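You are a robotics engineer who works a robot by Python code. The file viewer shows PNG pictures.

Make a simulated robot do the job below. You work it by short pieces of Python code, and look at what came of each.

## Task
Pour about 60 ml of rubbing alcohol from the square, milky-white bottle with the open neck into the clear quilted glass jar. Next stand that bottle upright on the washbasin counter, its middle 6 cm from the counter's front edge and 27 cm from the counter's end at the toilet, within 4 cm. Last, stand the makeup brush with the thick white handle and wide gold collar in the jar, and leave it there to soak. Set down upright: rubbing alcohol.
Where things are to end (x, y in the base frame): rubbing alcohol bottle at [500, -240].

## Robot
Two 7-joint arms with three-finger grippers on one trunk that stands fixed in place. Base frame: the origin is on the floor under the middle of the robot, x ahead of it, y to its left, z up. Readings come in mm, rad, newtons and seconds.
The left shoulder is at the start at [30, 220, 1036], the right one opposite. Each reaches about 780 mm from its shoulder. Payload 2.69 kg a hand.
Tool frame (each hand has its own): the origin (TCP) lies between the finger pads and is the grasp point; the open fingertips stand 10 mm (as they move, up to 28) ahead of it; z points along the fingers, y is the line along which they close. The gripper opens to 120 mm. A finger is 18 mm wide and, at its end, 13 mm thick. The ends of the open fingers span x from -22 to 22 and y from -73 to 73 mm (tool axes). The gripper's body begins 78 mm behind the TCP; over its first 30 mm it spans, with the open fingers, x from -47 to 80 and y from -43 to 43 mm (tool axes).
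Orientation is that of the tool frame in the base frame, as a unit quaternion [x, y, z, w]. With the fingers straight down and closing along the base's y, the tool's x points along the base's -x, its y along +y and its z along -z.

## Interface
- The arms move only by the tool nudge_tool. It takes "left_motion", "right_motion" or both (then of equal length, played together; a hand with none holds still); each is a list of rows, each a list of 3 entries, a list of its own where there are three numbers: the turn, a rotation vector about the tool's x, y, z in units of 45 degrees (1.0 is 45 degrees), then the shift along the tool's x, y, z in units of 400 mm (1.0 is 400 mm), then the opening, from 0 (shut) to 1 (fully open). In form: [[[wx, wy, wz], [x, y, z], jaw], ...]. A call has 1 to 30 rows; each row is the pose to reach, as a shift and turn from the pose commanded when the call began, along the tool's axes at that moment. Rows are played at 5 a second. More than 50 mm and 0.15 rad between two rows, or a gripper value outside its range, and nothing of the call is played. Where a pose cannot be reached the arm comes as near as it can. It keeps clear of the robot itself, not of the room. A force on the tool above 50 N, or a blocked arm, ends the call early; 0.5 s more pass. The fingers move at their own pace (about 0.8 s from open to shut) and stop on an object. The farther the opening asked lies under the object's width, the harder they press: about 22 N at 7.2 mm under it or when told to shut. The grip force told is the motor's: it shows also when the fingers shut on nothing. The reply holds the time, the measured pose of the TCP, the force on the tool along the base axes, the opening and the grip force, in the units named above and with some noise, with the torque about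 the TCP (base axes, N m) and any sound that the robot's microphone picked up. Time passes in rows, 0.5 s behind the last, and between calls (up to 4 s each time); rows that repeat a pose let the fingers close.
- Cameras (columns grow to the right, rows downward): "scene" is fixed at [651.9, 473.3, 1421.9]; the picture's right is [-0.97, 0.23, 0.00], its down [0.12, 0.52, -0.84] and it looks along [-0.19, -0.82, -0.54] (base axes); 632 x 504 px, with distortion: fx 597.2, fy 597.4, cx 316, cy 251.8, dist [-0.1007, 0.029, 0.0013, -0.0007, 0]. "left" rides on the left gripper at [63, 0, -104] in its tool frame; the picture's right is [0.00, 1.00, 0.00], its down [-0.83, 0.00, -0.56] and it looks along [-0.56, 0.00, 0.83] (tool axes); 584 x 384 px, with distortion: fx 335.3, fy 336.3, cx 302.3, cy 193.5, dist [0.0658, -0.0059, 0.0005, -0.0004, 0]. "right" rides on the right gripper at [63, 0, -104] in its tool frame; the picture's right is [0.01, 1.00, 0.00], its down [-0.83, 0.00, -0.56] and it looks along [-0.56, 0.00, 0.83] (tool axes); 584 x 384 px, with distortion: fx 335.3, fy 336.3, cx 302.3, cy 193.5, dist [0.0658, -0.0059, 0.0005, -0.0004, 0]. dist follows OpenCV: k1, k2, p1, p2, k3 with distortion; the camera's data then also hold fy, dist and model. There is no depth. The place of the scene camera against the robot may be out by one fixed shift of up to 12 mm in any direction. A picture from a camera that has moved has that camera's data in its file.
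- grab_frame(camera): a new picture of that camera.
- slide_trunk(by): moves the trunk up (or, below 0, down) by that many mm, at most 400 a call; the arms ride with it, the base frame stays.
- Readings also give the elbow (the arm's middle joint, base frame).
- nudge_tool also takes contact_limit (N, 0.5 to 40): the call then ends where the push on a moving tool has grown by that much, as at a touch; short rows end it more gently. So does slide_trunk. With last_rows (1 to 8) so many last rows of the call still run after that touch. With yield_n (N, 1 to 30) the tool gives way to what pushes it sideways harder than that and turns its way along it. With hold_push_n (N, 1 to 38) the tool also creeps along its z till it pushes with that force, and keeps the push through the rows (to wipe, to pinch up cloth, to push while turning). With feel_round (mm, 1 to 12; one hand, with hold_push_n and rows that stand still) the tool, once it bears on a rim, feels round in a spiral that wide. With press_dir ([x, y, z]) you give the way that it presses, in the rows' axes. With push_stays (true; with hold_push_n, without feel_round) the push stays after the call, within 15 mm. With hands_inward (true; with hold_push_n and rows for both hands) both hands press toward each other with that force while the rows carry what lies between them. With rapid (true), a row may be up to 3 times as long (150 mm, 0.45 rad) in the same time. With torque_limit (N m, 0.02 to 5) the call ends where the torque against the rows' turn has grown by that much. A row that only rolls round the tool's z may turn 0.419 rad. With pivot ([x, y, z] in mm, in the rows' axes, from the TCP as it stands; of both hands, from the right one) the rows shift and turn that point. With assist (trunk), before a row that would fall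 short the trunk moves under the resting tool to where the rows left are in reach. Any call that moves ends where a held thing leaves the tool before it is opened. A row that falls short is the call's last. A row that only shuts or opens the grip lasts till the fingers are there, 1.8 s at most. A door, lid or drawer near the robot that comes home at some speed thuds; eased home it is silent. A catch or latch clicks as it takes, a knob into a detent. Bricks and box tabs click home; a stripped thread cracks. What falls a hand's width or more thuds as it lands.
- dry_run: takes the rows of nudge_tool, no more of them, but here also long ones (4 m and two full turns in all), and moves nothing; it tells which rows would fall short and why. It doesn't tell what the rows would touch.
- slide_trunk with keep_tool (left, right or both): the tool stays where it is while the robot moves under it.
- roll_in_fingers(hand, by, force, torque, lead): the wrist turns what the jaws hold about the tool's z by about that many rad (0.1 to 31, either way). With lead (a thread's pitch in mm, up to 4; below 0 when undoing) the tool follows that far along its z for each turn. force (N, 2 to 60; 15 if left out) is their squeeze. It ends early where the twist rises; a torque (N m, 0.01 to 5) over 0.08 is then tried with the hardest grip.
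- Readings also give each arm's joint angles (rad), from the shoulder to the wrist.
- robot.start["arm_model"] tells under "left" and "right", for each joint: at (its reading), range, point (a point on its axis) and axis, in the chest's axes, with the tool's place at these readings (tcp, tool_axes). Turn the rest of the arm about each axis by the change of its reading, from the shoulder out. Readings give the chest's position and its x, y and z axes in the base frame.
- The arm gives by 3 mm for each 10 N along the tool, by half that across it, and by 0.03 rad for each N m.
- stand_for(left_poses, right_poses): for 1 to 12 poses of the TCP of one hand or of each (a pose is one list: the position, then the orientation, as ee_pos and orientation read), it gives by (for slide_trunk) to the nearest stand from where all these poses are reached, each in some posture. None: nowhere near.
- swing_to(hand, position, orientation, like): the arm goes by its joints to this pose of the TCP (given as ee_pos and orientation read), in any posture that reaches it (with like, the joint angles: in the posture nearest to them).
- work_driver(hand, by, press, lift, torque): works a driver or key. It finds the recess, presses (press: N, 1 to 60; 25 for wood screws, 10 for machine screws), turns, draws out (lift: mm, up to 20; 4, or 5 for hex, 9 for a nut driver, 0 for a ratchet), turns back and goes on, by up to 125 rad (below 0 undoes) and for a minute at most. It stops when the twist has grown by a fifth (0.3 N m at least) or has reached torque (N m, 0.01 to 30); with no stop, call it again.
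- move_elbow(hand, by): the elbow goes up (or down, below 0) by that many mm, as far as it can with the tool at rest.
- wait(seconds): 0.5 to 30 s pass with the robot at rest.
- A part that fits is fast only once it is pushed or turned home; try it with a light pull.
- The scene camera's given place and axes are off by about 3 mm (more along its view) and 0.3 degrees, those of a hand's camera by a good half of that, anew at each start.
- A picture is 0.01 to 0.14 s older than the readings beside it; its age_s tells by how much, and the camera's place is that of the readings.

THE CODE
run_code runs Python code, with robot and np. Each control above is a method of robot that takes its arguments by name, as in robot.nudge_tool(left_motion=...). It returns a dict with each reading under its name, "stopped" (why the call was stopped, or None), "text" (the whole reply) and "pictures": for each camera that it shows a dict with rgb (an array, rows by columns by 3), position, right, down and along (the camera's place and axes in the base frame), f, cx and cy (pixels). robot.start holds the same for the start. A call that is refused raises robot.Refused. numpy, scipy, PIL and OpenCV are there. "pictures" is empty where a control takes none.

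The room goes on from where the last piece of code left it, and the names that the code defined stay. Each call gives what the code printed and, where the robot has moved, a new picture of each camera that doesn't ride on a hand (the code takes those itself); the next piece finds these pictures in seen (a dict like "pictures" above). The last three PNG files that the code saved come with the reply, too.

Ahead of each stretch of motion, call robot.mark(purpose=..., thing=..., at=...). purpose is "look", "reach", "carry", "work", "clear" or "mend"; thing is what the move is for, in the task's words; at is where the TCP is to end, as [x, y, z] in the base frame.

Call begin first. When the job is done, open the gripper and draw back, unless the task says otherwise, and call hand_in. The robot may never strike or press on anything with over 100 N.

Request:
begin()

```text
The code runs in /workdir/runs/start0.
time: 0.0
left_ee_pos: [343.5, 28.7, 1107.8]
left_orientation: [0.0, 1.0, -0.001, 0.001]
left_ft_force: [-0.5, -0.1, 0.0]
left_ft_torque: [0.02, 0.0, -0.02]
left_gripper_width: 120.1
left_grasp_force: 0.1
left_joint angles: [2.953, 0.159, 1.073, 1.381, -0.504, -1.634, 0.969]
left_elbow: [179.2, 242.2, 1284.0]
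right_ee_pos: [197.7, -200.5, 1132.6]
right_orientation: [0.001, 1.0, 0.0, 0.0]
right_ft_force: [0.2, 0.7, -0.2]
right_ft_torque: [0.01, -0.03, 0.03]
right_gripper_width: 119.8
right_grasp_force: 0.1
right_joint angles: [2.96, 0.871, 1.569, 1.963, -0.538, -1.991, 1.332]
right_elbow: [129.1, -423.3, 1221.2]
trunk travel left (down, up): [-400.0, 38.0]
chest position: [10.7, 0.3, 1042.6]
chest axes: [[0.9543, -0.0002, -0.2987], [0.0002, 1.0, 0.0], [0.2987, -0.0001, 0.9543]]
at 0 s; pictures: scene
```

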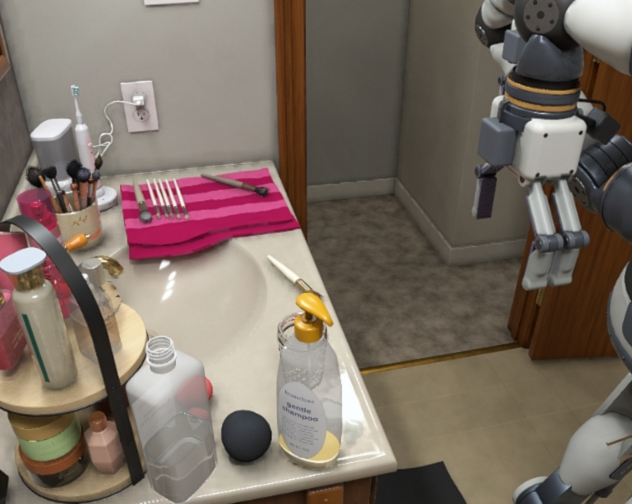

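```python
from PIL import Image
import cv2, json
print(robot.start.keys())
print(robot.start['arm_model'])
P={}
for c in ['scene','left','right']:
    r=robot.grab_frame(camera=c)
    p=r['pictures'][c]; P[c]=p
    print(c,{k:v for k,v in p.items() if k!='rgb'})
    im=Image.fromarray(p['rgb'])
    im.resize((im.width*2,im.height*2),Image.LANCZOS).save(f'{c}0.png')
```

```text
dict_keys(['stopped', 'text', 'time', 'left_ee_pos', 'left_orientation', 'left_ft_force', 'left_ft_torque', 'left_gripper_width', 'left_grasp_force', 'left_joint angles', 'left_elbow', 'right_ee_pos', 'right_orientation', 'right_ft_force', 'right_ft_torque', 'right_gripper_width', 'right_grasp_force', 'right_joint angles', 'right_elbow', 'trunk travel left (down, up)', 'chest position', 'chest axes', 'pictures', 'arm_model'])
{'left': {'at': [2.95362, 0.15935, 1.0732, 1.38073, -0.50388, -1.63363, 0.96848], 'range': [[-1.15192, 2.96706], [-0.40143, 2.56563], [-2.56563, 2.56563], [0.03491, 2.51327], [-2.86234, 2.86234], [-2.00713, 2.00713], [-3.00197, 3.00197]], 'point': [[20.0, 154.2, 0.0], [20.0, 220.2, 0.0], [36.1, 234.1, 84.7], [87.8, 241.8, 283.8], [135.0, 180.2, 330.3], [230.3, 29.9, 372.4], [246.8, 29.9, 319.9]], 'axis': [[0.0, -1.0, 0.0], [-0.9824, 0.0, 0.1869], [-0.1845, -0.1586, -0.9699], [0.8491, 0.4713, -0.2386], [-0.5209, 0.822, -0.2302], [-0.7859, -0.5671, -0.2465], [-0.2998, 0.0008, 0.954]], 'slides': [False, False, False, False, False, False, False], 'tcp': [296.3, 29.8, 162.1], 'tool_axes': [[-0.954, -0.0006, -0.2998], [-0.0004, 1.0, -0.001], [0.2998, -0.0008, -0.954]]}, 'right': {'at': [2.96008, 0.87179, 1.56905, 1.9628, -0.53739, -1.99072, 1.33204], 'range': [[-1.15192, 2.96706], [-0.40143, 2.56563], [-2.56563, 2.56563], [0.03491, 2.51327], [-2.86234, 2.86234], [-2.00713, 2.00713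], [-3.00197, 3.00197]], 'point': [[20.0, -154.2, 0.0], [20.0, -220.2, 0.0], [30.2, -287.1, 55.3], [57.8, -424.9, 205.6], [69.7, -361.7, 269.3], [85.2, -199.5, 352.3], [101.6, -199.5, 299.8]], 'axis': [[0.0, -1.0, 0.0], [0.9836, 0.0, -0.1806], [0.1162, -0.7655, 0.6329], [-0.9833, 0.0011, 0.1819], [0.0849, 0.8871, 0.4537], [0.9271, -0.2372, 0.2903], [0.2988, -0.0001, -0.9543]], 'slides': [False, False, False, False, False, False, False], 'tcp': [151.0, -199.5, 141.9], 'tool_axes': [[-0.9543, 0.0008, -0.2988], [0.0008, 1.0, 0.0002], [0.2988, -0.0001, -0.9543]]}}
scene {'position': array([ 651.9,  473.3, 1421.9]), 'right': array([-0.9734,  0.229 ,  0.    ]), 'down': array([ 0.1229,  0.5226, -0.8437]), 'along': array([-0.1932, -0.8213, -0.5368]), 'f': 597.2, 'cx': 316.0, 'cy': 251.8, 'fy': 597.4, 'dist': array([-0.1007,  0.029 ,  0.0013, -0.0007,  0.    ]), 'model': 'radial', 'age_s': 0.05}
left {'position': array([ 279.1,   29. , 1212.3]), 'right': array([ 4.2e-03,  1.0e+00, -7.0e-04]), 'down': array([ 0.8305, -0.0031,  0.5571]), 'along': array([ 0.5571, -0.0029, -0.8305]), 'f': 335.3, 'cx': 302.3, 'cy': 193.5, 'fy': 336.3, 'dist': array([ 0.0658, -0.0059,  0.0005, -0.0004,  0.    ]), 'model': 'radial', 'age_s': 0.025}
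right {'position': array([ 136.5, -199.6, 1236.1]), 'right': array([-2.6e-03,  1.0e+00, -4.0e-04]), 'down': array([0.8318, 0.0023, 0.5551]), 'along': array([ 0.5551,  0.001 , -0.8318]), 'f': 335.3, 'cx': 302.3, 'cy': 193.5, 'fy': 336.3, 'dist': array([ 0.0658, -0.0059,  0.0005, -0.0004,  0.    ]), 'model': 'radial', 'age_s': 0.043}
at 0 s; pictures: scene0.png, left0.png, right0.png
```

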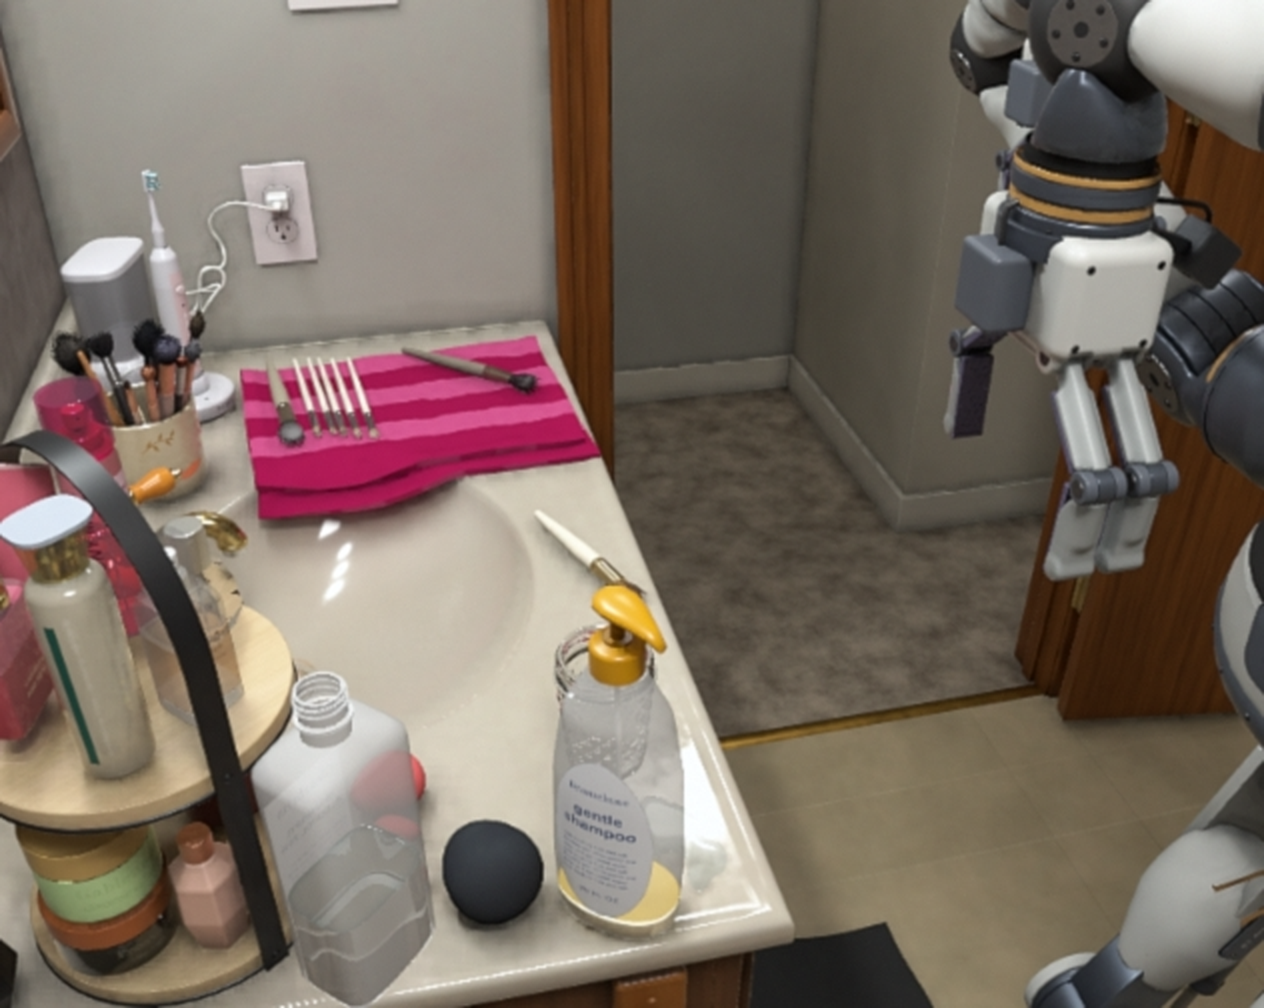

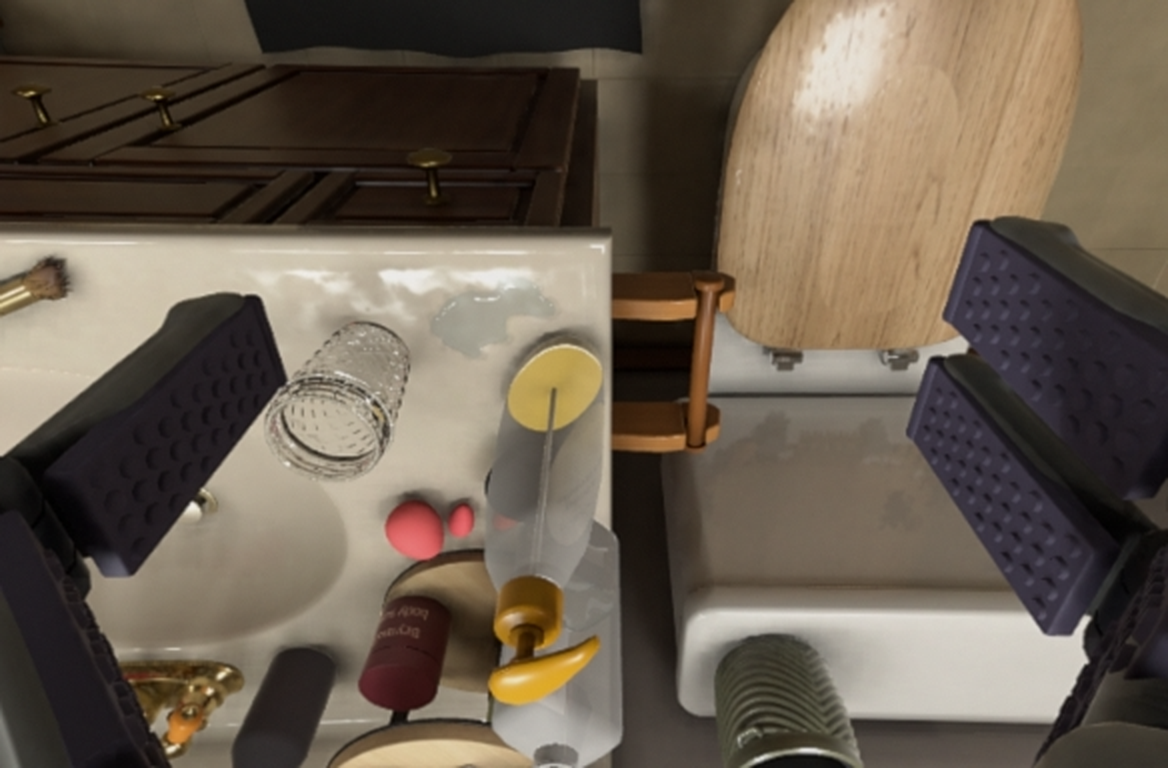

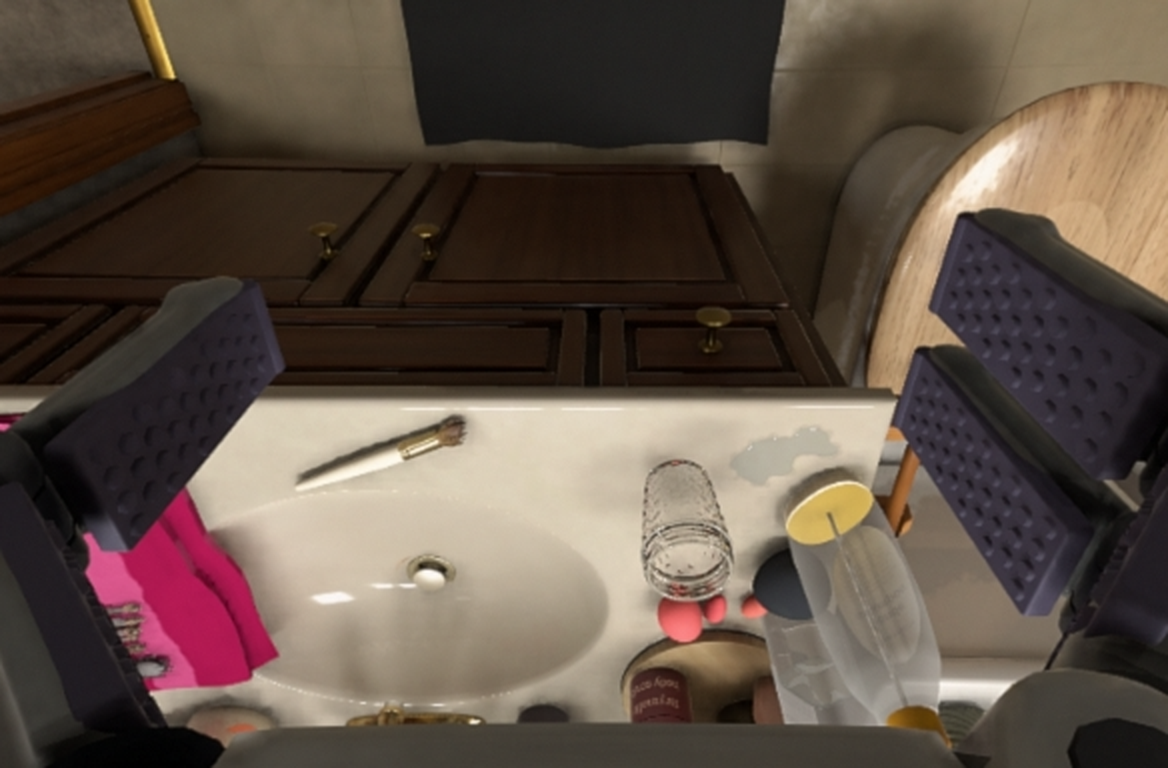

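```python
from scipy.spatial.transform import Rotation as Rot
def Kof(p): return np.array([[p['f'],0,p['cx']],[0,p.get('fy',p['f']),p['cy']],[0,0,1.]])
def Rof(p): return np.array([p['right'],p['down'],p['along']],float).T
def ray(p,u,v):
    x=cv2.undistortPoints(np.array([[[u,v]]],float),Kof(p),np.array(p['dist'],float))[0,0]
    d=Rof(p)@np.array([x[0],x[1],1.]); return np.array(p['position'],float),d/np.linalg.norm(d)
def proj(p,X):
    X=np.atleast_2d(np.array(X,float)); Xc=(X-np.array(p['position']))@Rof(p)
    uv,_=cv2.projectPoints(Xc,np.zeros(3),np.zeros(3),Kof(p),np.array(p['dist'],float)); return uv[:,0,:]
def onz(p,u,v,z):
    o,d=ray(p,u,v); return o+d*(z-o[2])/d[2]
def tri(*obs):
    A=np.zeros((3,3));b=np.zeros(3);rs=[]
    for p,u,v in obs:
        o,d=ray(p,u,v);M=np.eye(3)-np.outer(d,d);A+=M;b+=M@o;rs.append((o,M))
    X=np.linalg.solve(A,b); return X.round(1),[round(float(np.linalg.norm(M@(X-o))),1) for o,M in rs]
from PIL import ImageDraw
def crop(p,box,s,name,pts=None,grid=20):
    im=Image.fromarray(p['rgb']).crop(box); im=im.resize((im.width*s,im.height*s),Image.BICUBIC)
    d=ImageDraw.Draw(im)
    if grid:
        for x in range((box[0]//grid+1)*grid,box[2],grid):
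            X=(x-box[0]+.5)*s; d.line([X,0,X,8],fill=(255,255,0)); d.text((X+2,8),str(x),fill=(255,255,0))
        for y in range((box[1]//grid+1)*grid,box[3],grid):
            Y=(y-box[1]+.5)*s; d.line([0,Y,8,Y],fill=(255,255,0)); d.text((10,Y-5),str(y),fill=(255,255,0))
    if pts is not None:
        for u,v in pts:
            X=(u-box[0]+.5)*s;Y=(v-box[1]+.5)*s; d.ellipse([X-2,Y-2,X+2,Y+2],fill=(0,255,0))
    im.save(name)
S,L,R=P['scene'],P['left'],P['right']
crop(S,(100,280,410,504),4,'a.png')
crop(L,(110,100,370,384),4,'b.png')
crop(R,(290,180,500,384),5,'c.png')
print('corner',tri((S,396,462),(L,305,116),(R,447,196)))
print('brush tip',tri((S,267,256),(R,148,243)))
print('brush head',tri((L,30,137),(R,231,215)))
print('bottle mouth',tri((S,160,344),(L,278,380)))
print('pump tip',tri((S,331,324),(L,298,319)))
```

```text
corner (array([438.5,  27.9, 796.2]), [6.0, 3.7, 3.8])
brush tip (array([ 524.1, -459.5,  811.7]), [4.7, 4.7])
brush head (array([ 461.7, -312.2,  811. ]), [0.3, 0.3])
bottle mouth (array([ 698. ,   -9.2, 1004.3]), [12.2, 12.2])
pump tip (array([ 528.3,   22.2, 1035.1]), [3.1, 3.1])
at 0 s; pictures: a.png, b.png, c.png
```

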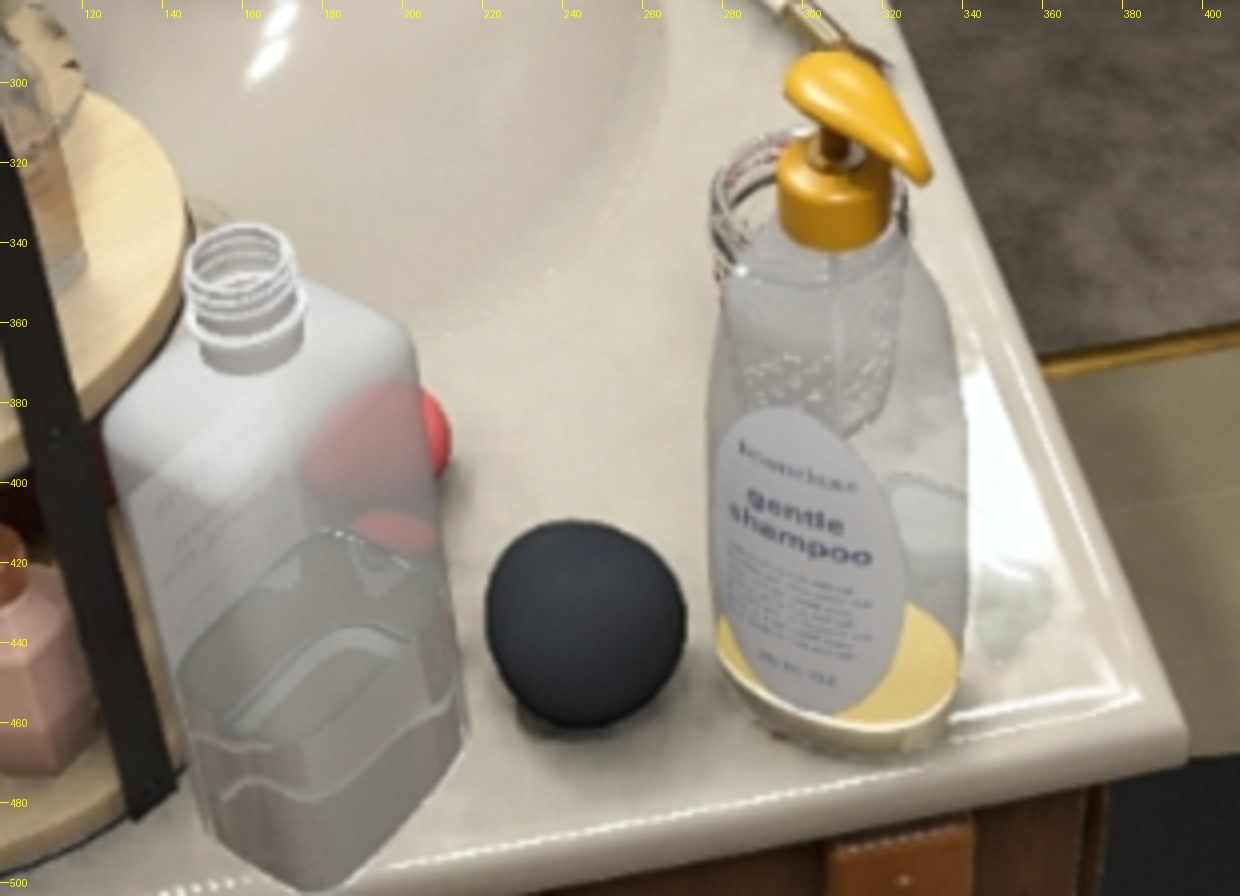

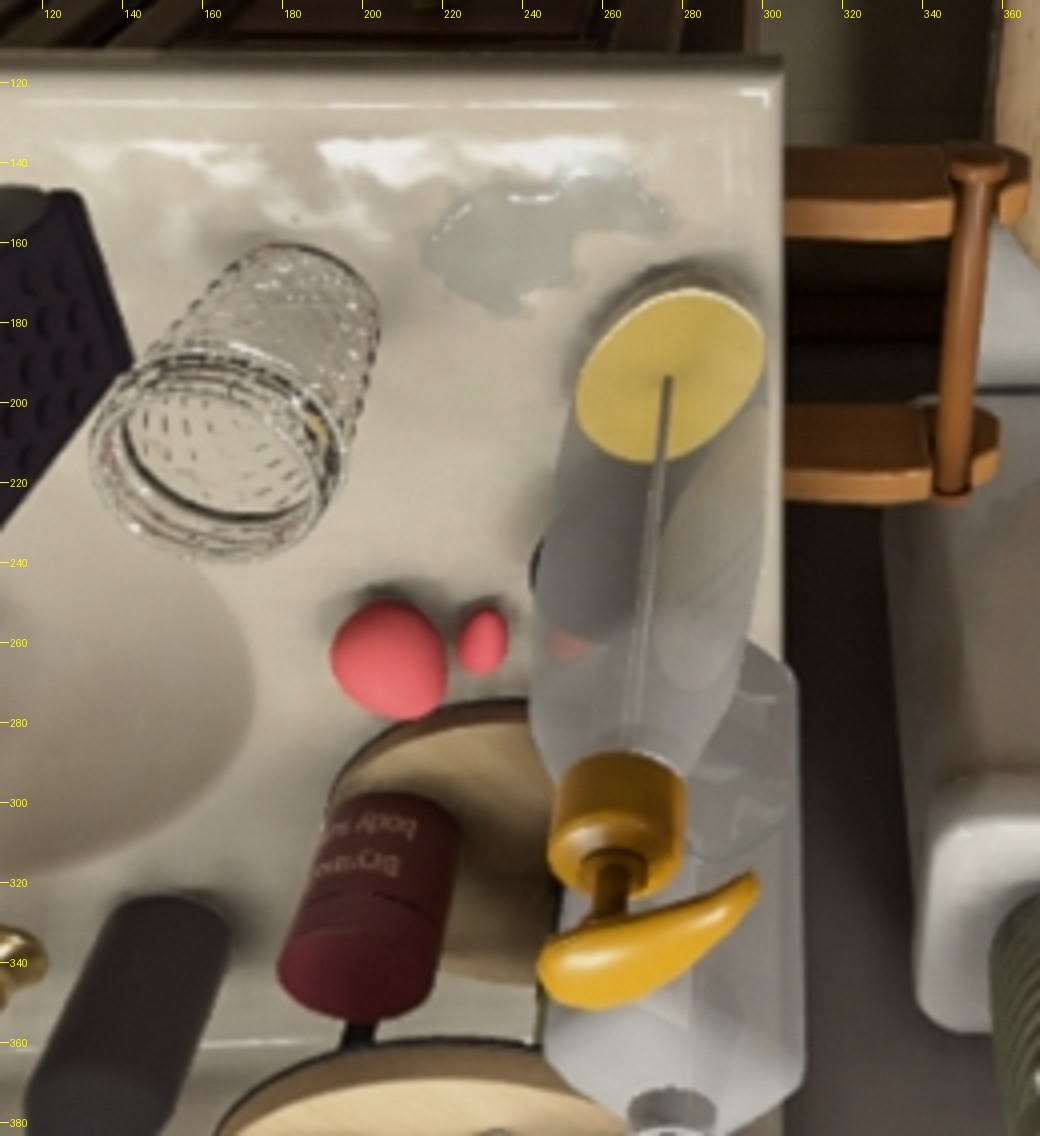

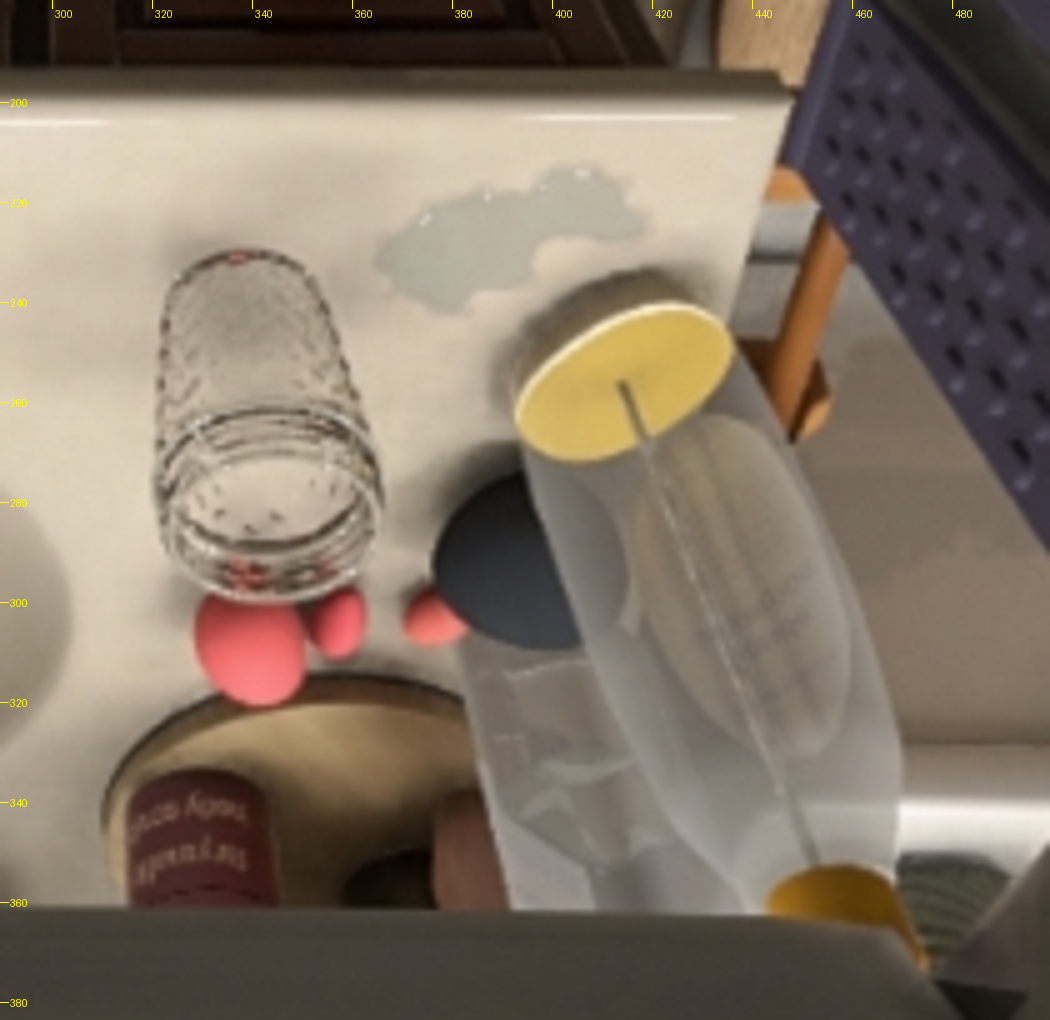

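```python
print('pud r',tri((L,277,153),(R,419,224)))
print('pud b',tri((L,235,178),(R,379,242)))
print('pud l',tri((L,214.5,161),(R,364.5,232)))
print('tube',tri((L,276.5,193.5),(R,414.3,256)))
print('jar mouth',tri((L,164,213.5),(R,343.5,281)))
print('red big',tri((L,207,264),(R,339.5,308)))
print('red small',tri((L,230,259.5),(R,357.5,304)))
print('corner',tri((L,304.5,118),(R,448,200)))
print('brush head',tri((L,30,137),(R,231,215)))
print('black ball',tri((S,246,435),(R,396,291)))
crop(S,(0,180,260,504),3,'a.png')
crop(R,(130,190,260,260),8,'b.png',grid=10)
crop(S,(240,230,350,340),8,'c.png',grid=10)
```

```text
pud r (array([488.4,  -6.4, 799.7]), [0.8, 0.8])
pud b (array([526.3, -67.7, 802.2]), [0.9, 0.9])
pud l (array([501.6, -94. , 802. ]), [1.5, 1.5])
tube (array([543.5,  -8.7, 816.9]), [0.6, 0.6])
jar mouth (array([ 523.6, -137.3,  889.8]), [0.2, 0.2])
red big (array([ 678.6, -127.4,  819.2]), [1.0, 1.0])
red small (array([677.8, -91.8, 810.3]), [1.0, 1.0])
corner (array([440.8,  30.7, 796.9]), [0.3, 0.3])
brush head (array([ 461.7, -312.2,  811. ]), [0.3, 0.3])
black ball (array([620.1, -32.8, 829.5]), [3.5, 3.5])
at 0 s; pictures: a.png, b.png, c.png
```

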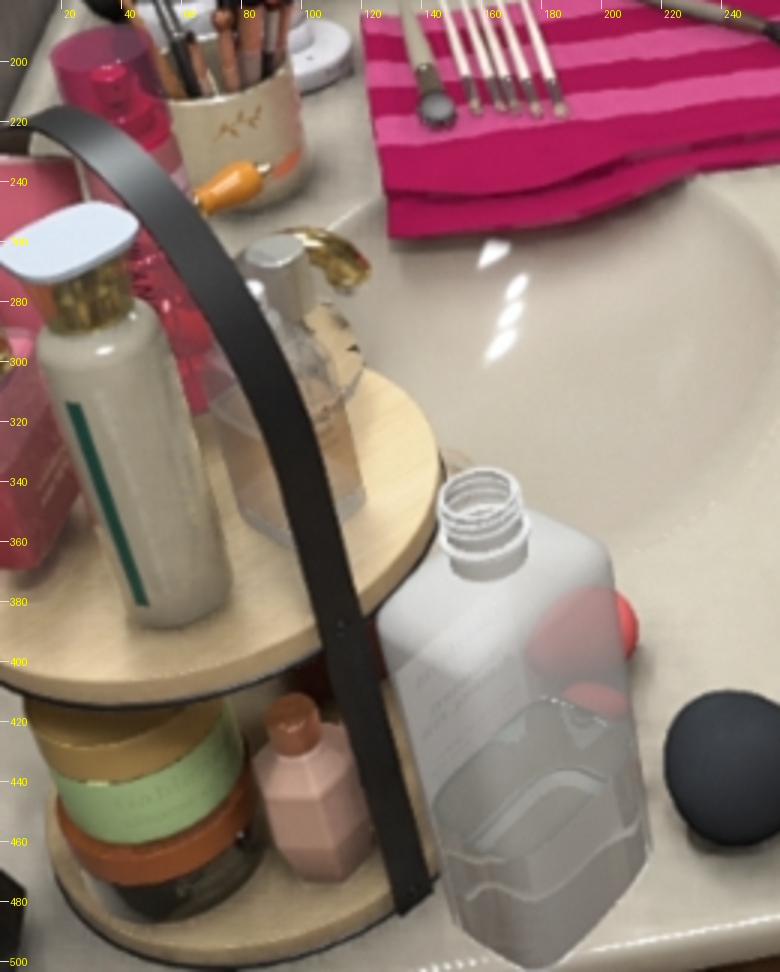

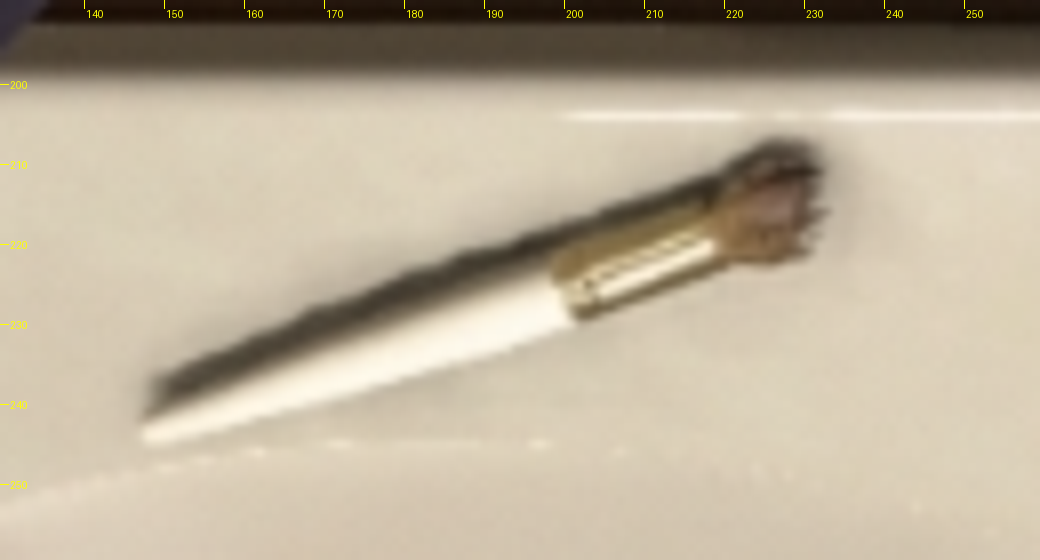

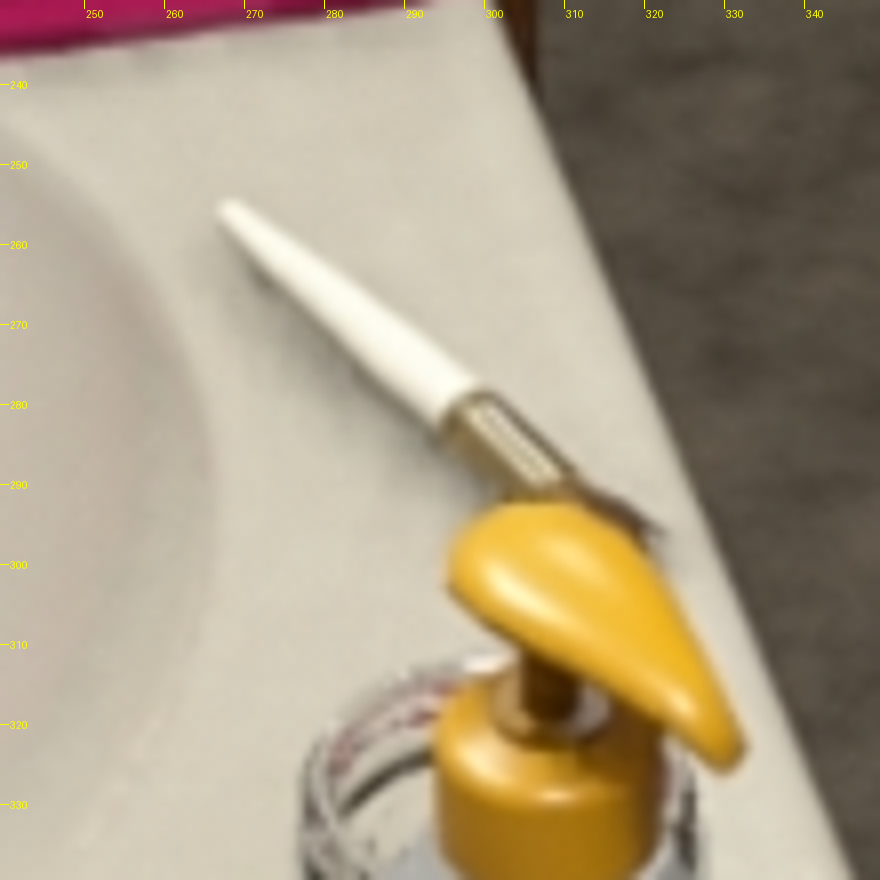

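```python
from scipy.optimize import least_squares
obs=[ [(S,302,329),(L,164,213.5),(R,343.5,281)],
 [(S,396,461),(L,304.5,118),(R,448,200)],
 [(S,331,324.5),(L,298.5,318.5)],
 [(S,246,435),(R,396,291)],
 [(S,194.5,391.5),(L,207,264),(R,339.5,308)],
]
zf=[ ([(S,267.5,255),(R,147.5,243.7)],808),([(S,297,280.5),(R,199.5,225.5)],809)]
X0=[tri(*o)[0] for o in obs]+[tri(*o)[0] for o,_ in zf]
def shifted(p,s,w=(0,0,0)):
    q=dict(p); q['position']=np.array(p['position'])+s
    Rw=Rot.from_rotvec(w).as_matrix()
    for k in ['right','down','along']: q[k]=Rw@np.array(p[k])
    return q
def res(x):
    S2=shifted(S,x[:3],x[3:6]); r=list(x[:3]/8)+list(x[3:6]/0.005)
    Xs=x[6:].reshape(-1,3)
    for i,o in enumerate(obs+[z[0] for z in zf]):
        for p,u,v in o:
            r+=list(proj(S2 if p is S else p,Xs[i])[0]-[u,v])
    for i,z in enumerate(zf): r.append((Xs[len(obs)+i][2]-z[1])/2)
    return np.array(r)
f=least_squares(res,np.r_[np.zeros(6),np.ravel(X0)])
print(f.x[:6].round(3)); print(f.x[6:].reshape(-1,3).round(1)); print(f.fun.round(1))
S2=shifted(S,f.x[:3],f.x[3:6])
for n,uv in dict(near=(178,503),right=(216,464),left=(151,487)).items(): print(n,onz(S2,*uv,801).round(1))
for z in range(960,1030,10): print(z,onz(S2,159.7,344.5,z).round(1), proj(L,onz(S2,159.7,344.5,z)).round(1))
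crop(S,(115,325,235,504),6,'a.png',grid=10)
crop(L,(220,230,330,384),7,'b.png',grid=10)
```

```text
[-1.398e+00  3.376e+00 -3.076e+00  4.000e-03 -0.000e+00 -1.000e-03]
[[ 523.6 -137.5  890.4]
 [ 440.8   30.7  796.9]
 [ 527.9   24.8 1031.7]
 [ 620.3  -29.7  825.7]
 [ 678.9 -127.3  818.7]
 [ 522.6 -457.9  808.7]
 [ 484.8 -365.9  808.6]]
[-0.2  0.4 -0.4  0.8 -0.  -0.3  0.5  0.8 -0.4  0.5 -0.1  0.2  0.1  0.
 -0.1  0.2  0.1 -0.2 -0.2 -0.3  0.2 -0.2 -0.  -0.   0.  -0.  -0.2 -0.4
  0.4 -0.7 -0.1  0.4 -0.2  0.3 -0.1 -0.2  0.1 -0.1  0.1  0.1  0.3 -0.2]
near [711.1  32.7 801. ]
right [661.9 -13.5 801. ]
left [741.9   3.5 801. ]
960 [706.4 -68.1 960. ] [[229.7 357.7]]
970 [705.2 -56.3 970. ] [[237.4 364.7]]
980 [704.  -44.4 980. ] [[245.4 372. ]]
990 [702.8 -32.5 990. ] [[253.8 379.7]]
1000 [ 701.6  -20.6 1000. ] [[262.6 387.8]]
1010 [ 700.3   -8.8 1010. ] [[271.7 396.3]]
1020 [ 699.1    3.1 1020. ] [[281.3 405.2]]
at 0 s; pictures: a.png, b.png
```

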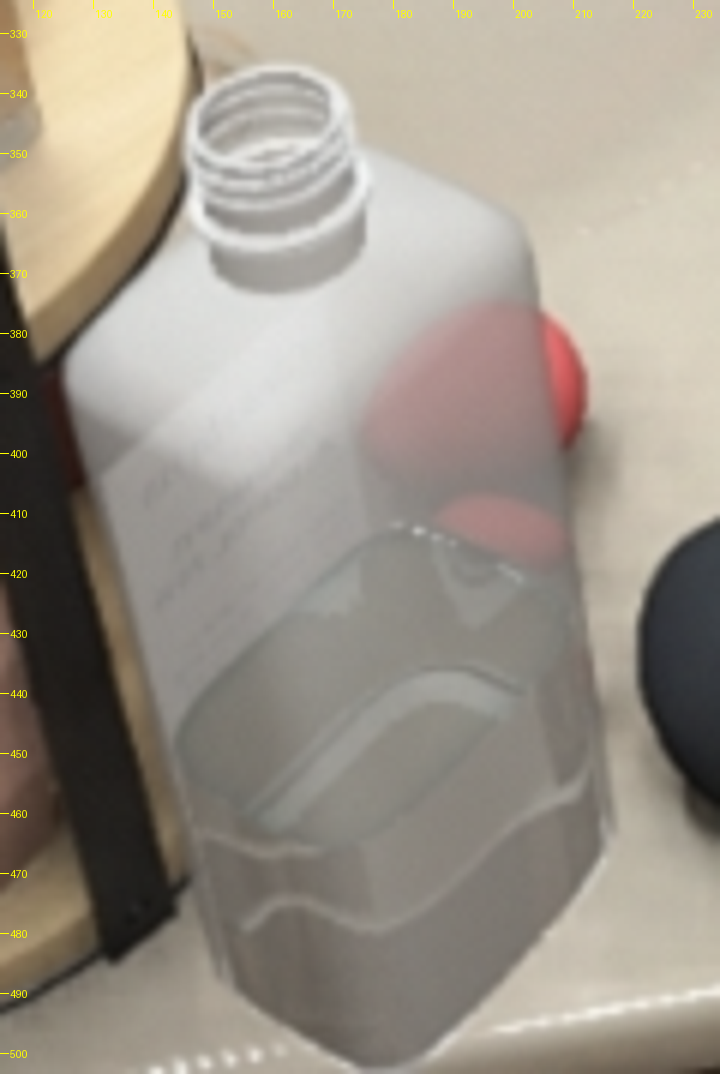

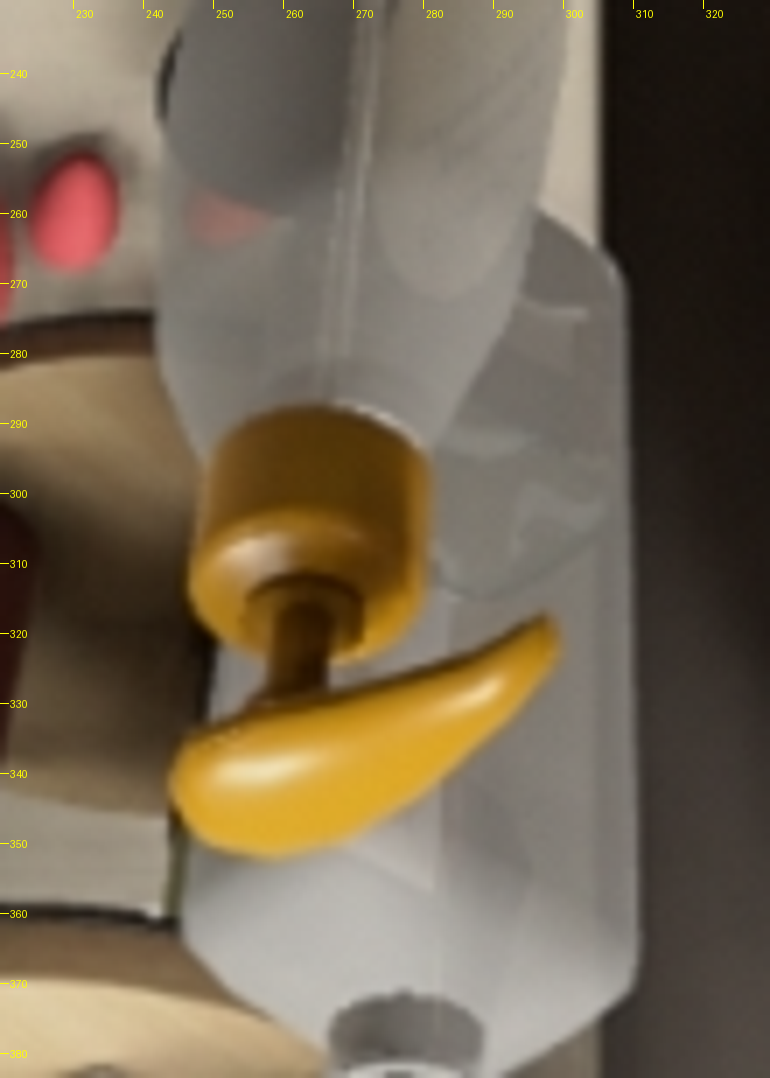

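```python
def rr(a,b,r,n=10):
    pts=[]
    for k,(sx,sy) in enumerate([(1,1),(-1,1),(-1,-1),(1,-1)]):
        for t in np.linspace(0,np.pi/2,n)+k*np.pi/2:
            pts.append([sx*(a-r)+r*np.cos(t),sy*(b-r)+r*np.sin(t)])
    return np.array(pts)
def ring(c,yaw,a,b,r,z):
    q=rr(a,b,r)@np.array([[np.cos(yaw),np.sin(yaw)],[-np.sin(yaw),np.cos(yaw)]])+c
    return np.c_[q,np.full(len(q),z)]
def sd(pts,uv):
    h=cv2.convexHull(pts.astype(np.float32)); return cv2.pointPolygonTest(h,(float(uv[0]),float(uv[1])),True)
silS=[(126,390),(131,407),(140,442),(146,468),(151,486),(160,494.5),(170,500.5),(178,503),(186,499.5),(196,489),(206,478),(215,466),(216.5,460),(213,435),(209,410),(204,375)]
silL=[(309,275),(309.7,310),(310.5,360),(297,259.5),(304,264),(245.5,360)]
silR=[(381.5,312),(386,335),(392,360)]
liq=[(144,448),(150,437.5),(160,428.5),(170,419),(181,411.5),(190,414.5),(201,420.5),(167,466),(158,464.5),(148,457)]
liqL=[(288,315),(296,313),(303,307)]
mouthS=[(146,347),(149,340),(161,335.3),(170,338),(173,343)]
neckS=[(149.5,366),(153,371),(161,373),(170,370.5),(175,363)]
neckL=[(266.5,378),(270,373.5),(277,371.5),(285,373.5),(288.5,379)]
def resb(x):
    c=x[:2];yaw,a,b,r,zs,zl,zm,rm,zn,rn=x[2:]
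    body=np.r_[ring(c,yaw,a,b,r,802),ring(c,yaw,a,b,r,zs)]
    out=[]
    for p,s in [(S2,silS),(L,silL),(R,silR)]:
        u=proj(p,body); out+=[sd(u,q) for q in s]
    for p,s in [(S2,liq),(L,liqL)]:
        u=proj(p,ring(c,yaw,a-1,b-1,r-1,zl)); out+=[sd(u,q) for q in s]
    u=proj(S2,ring(c,0,rm,rm,rm,zm)); out+=[sd(u,q) for q in mouthS]
    for p,s in [(S2,neckS),(L,neckL)]:
        u=proj(p,ring(c,0,rn,rn,rn,zn)); out+=[sd(u,q) for q in s]
    out.append((zs-965)/10)
    return np.array(out)
fb=least_squares(resb,[700,-4,.75,40,26,12,965,865,1014,13,990,13],diff_step=1e-3,x_scale=[1,1,.02]+[1]*9)
print(fb.x.round(2),np.degrees(fb.x[2])); print(fb.fun.round(1))
x=fb.x;c=x[:2];yaw,a,b,r,zs,zl,zm,rm,zn,rn=x[2:]
allp=np.r_[ring(c,yaw,a,b,r,802),ring(c,yaw,a,b,r,zs),ring(c,yaw,a-1,b-1,r-1,zl),ring(c,0,rm,rm,rm,zm),ring(c,0,rn,rn,rn,zn)]
crop(S,(115,325,235,504),6,'a.png',pts=proj(S2,allp),grid=10)
crop(L,(220,230,330,384),7,'b.png',pts=proj(L,allp),grid=10)
crop(R,(360,270,470,384),7,'c.png',pts=proj(R,allp),grid=10)
```

```text
[ 7.01170e+02 -3.99000e+00  8.20000e-01  3.74600e+01  2.54500e+01
  9.53000e+00  9.70070e+02  8.71430e+02  1.01411e+03  1.38000e+01
  9.88420e+02  1.36300e+01] 47.03897552185002
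[ 0.   0.6  0.6 -0.1  0.2  1.1  0.9  2.2  1.6  0.8  0.3  1.1 -0.4 -0.6
 -0.3 -0.5 -0.8 -0.9 -0.8  0.5  0.3 -0.2  0.5 -0.4 -0.3  0.9 -2.  -1.3
 -0.9  0.1  0.7  1.2  0.3 -2.7 -1.  -0.1 -1.2 -0.3  1.3  0.4 -0.4 -0.4
 -1.   0.6  0.  -0.7 -1.   0.   0.4  0.9  0.3  0.2 -0.7  0.5]
at 0 s; pictures: a.png, b.png, c.png
```

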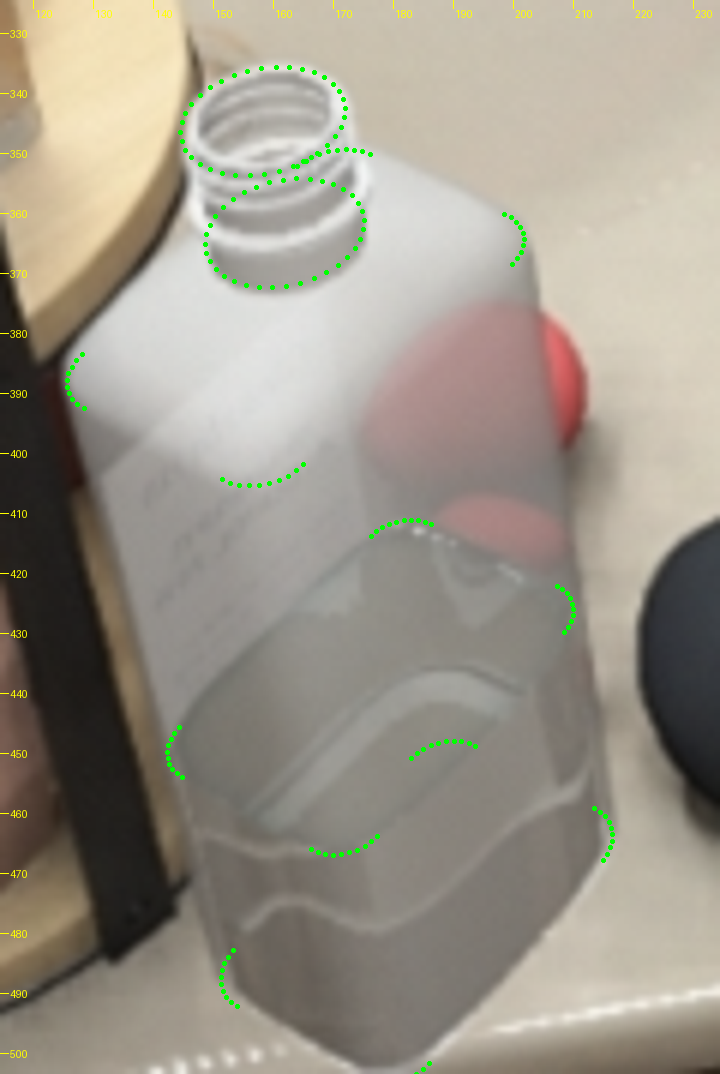

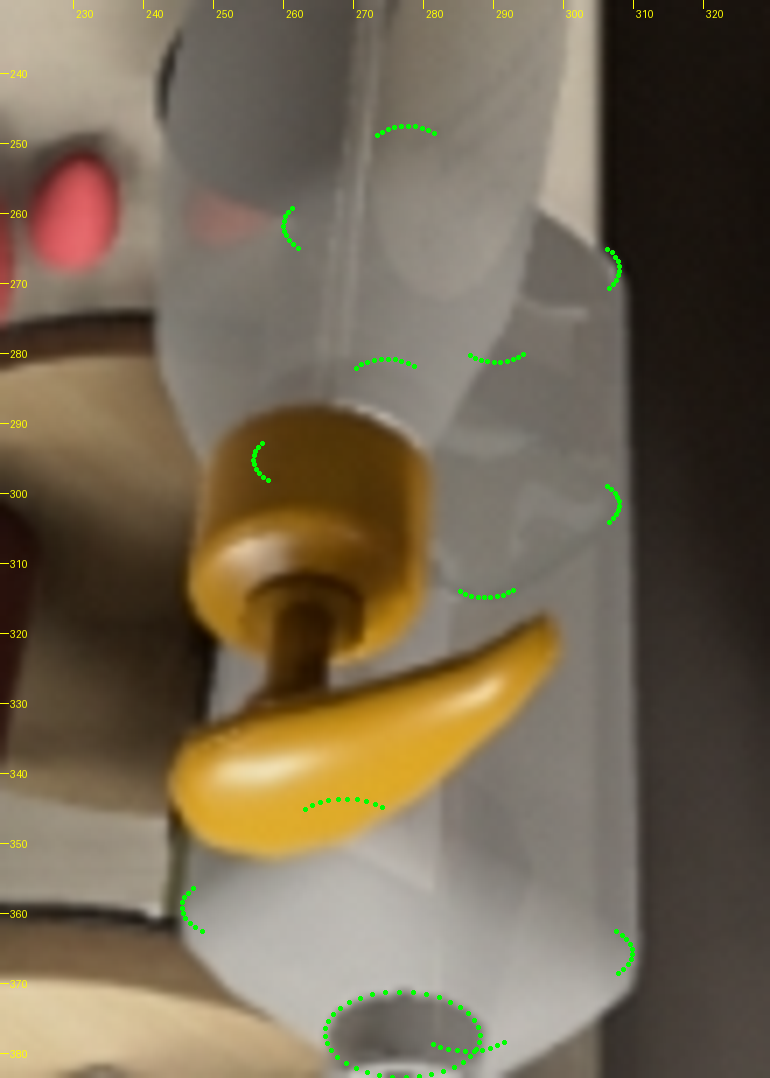

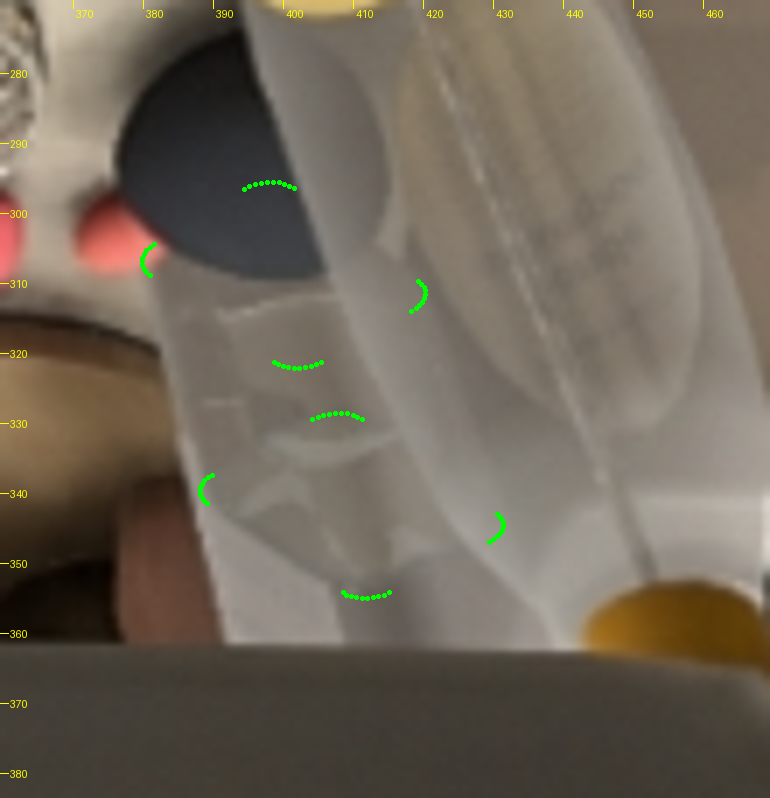

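```python
def circ(c,r,z,n=90):
    t=np.linspace(0,2*np.pi,n,endpoint=False); return np.c_[c[0]+r*np.cos(t),c[1]+r*np.sin(t),np.full(n,z)]
lowL=[(192,298),(200,286),(220,277),(242,274)];lowR=[(310,340),(320,325),(340,316),(360,314),(381,318)];lowS=[(16,460),(30,486),(50,498),(80,502),(110,495),(130,485)]
upL=[(163,383),(180,368),(220,359.5),(245,361)]; upS=[(0,409),(20,414.5),(50,416),(80,410),(104,398),(125,384),(140,367)]
def rs(x):
    c=x[:2];r,z1,z2=x[2:];o=[]
    for p,s,z in [(L,lowL,z1),(R,lowR,z1),(S2,lowS,z1),(L,upL,z2),(S2,upS,z2)]:
        u=proj(p,circ(c,r,z)); o+=[sd(u,q) for q in s]
    return np.array(o)
fs=least_squares(rs,[790,-75,90,810,950],diff_step=1e-3);print(fs.x.round(1),fs.fun.round(1))
st=fs.x
u=np.array([np.cos(yaw),np.sin(yaw)]);v=np.array([np.sin(yaw),-np.cos(yaw)])
print('stand in bottle axes (long, approach)',(st[:2]-c)@u,(st[:2]-c)@v)
print('band bottom',onz(S2,137,481,808), 'band screw',[onz(S2,113,387,z).round() for z in (940,950,960)])
print('shampoo base', [onz(L,*q,815).round() for q in [(253,200),(270,215),(300,186),(285,172)]])
print('pump back',tri((S2,296,300),(L,244,341)),'collar',tri((S2,308,320),(L,263,313)))
print('shampoo sides',[ (z,onz(S2,276,385,z).round(),onz(S2,341,385,z).round()) for z in (900,920,940)])
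print('vase',[(z,onz(L,385,330,z).round()) for z in (700,750,800)])
print('jar mouth outer',[onz(L,*q,890).round(1) for q in [(132,212),(196,212),(165,239.5),(162,187)]],[onz(R,*q,890).round(1) for q in [(320.5,280),(366.5,280),(343,300),(343,261)]])
# arm model
AM=robot.start['arm_model']
def chest(r): return np.array(r['chest position'],float),np.array(r['chest axes'],float).T
def fk(h,q,ch):
    m=AM[h];Rm=np.eye(3);t=np.zeros(3);pts=[]
    for i in range(7):
        a=np.array(m['axis'][i]);a=a/np.linalg.norm(a);p=np.array(m['point'][i])
        pts.append(Rm@p+t)
        Ri=Rot.from_rotvec(a*(q[i]-m['at'][i])).as_matrix()
        t=Rm@(p-Ri@p)+t;Rm=Rm@Ri
    cp,cR=ch
    return cp+cR@(Rm@np.array(m['tcp'])+t),cR@Rm@np.array(m['tool_axes']).T,[cp+cR@p for p in pts]
ch=chest(robot.start)
for h in ['left','right']:
    o=fk(h,robot.start[h+'_joint angles'],ch);print(o[0].round(),o[1].round(2),o[2][3].round())
```

```text
[815.1 -85.3  95.2 802.9 952.4] [-0.2  0.   1.2  0.5 -0.7 -1.4 -1.3 -1.3 -1.4 -1.1  2.1  1.6  0.4  0.1
 -0.1  0.3  1.3  1.4  0.5 -1.2 -0.3 -0.9 -1.3  0.2 -0.1  0.1]
stand in bottle axes (long, approach) 18.165193160479088 138.83242097758625
band bottom [757.38355349  -3.30397174 808.        ] band screw [array([761., -31., 940.]), array([759., -21., 950.]), array([757., -10., 960.])]
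shampoo base [array([557., -44., 815.]), array([584., -21., 815.]), array([533.,  24., 815.]), array([510.,   4., 815.])]
pump back (array([ 554.6,  -23. , 1033.4]), [1.6, 1.6]) collar (array([ 544.2,   -8.4, 1014.1]), [0.1, 0.1])
shampoo sides [(900, array([579., -34., 900.]), array([503., -16., 900.])), (920, array([581., -14., 920.]), array([508.,   3., 920.])), (940, array([584.,   6., 940.]), array([514.,  22., 940.]))]
vase [(700, array([1030.,  231.,  700.])), (750, array([956., 211., 750.])), (800, array([883., 191., 800.]))]
jar mouth outer [array([ 520.7, -173.4,  890. ]), array([521.3, -99.1, 890. ]), array([ 564.1, -145.1,  890. ]), array([ 485.8, -130.6,  890. ])] [array([ 521.8, -171.7,  890. ]), array([ 521.2, -103.4,  890. ]), array([ 566.2, -135.2,  890. ]), array([ 482.7, -140.8,  890. ])]
[ 342.   30. 1108.] [[-1. -0.  0.]
 [-0.  1.  0.]
 [-0.  0. -1.]] [ 179.  242. 1287.]
[ 197. -199. 1133.] [[-1.  0.  0.]
 [ 0.  1. -0.]
 [-0. -0. -1.]] [ 127. -424. 1222.]
at 0 s; pictures: none, as the robot has not moved
```

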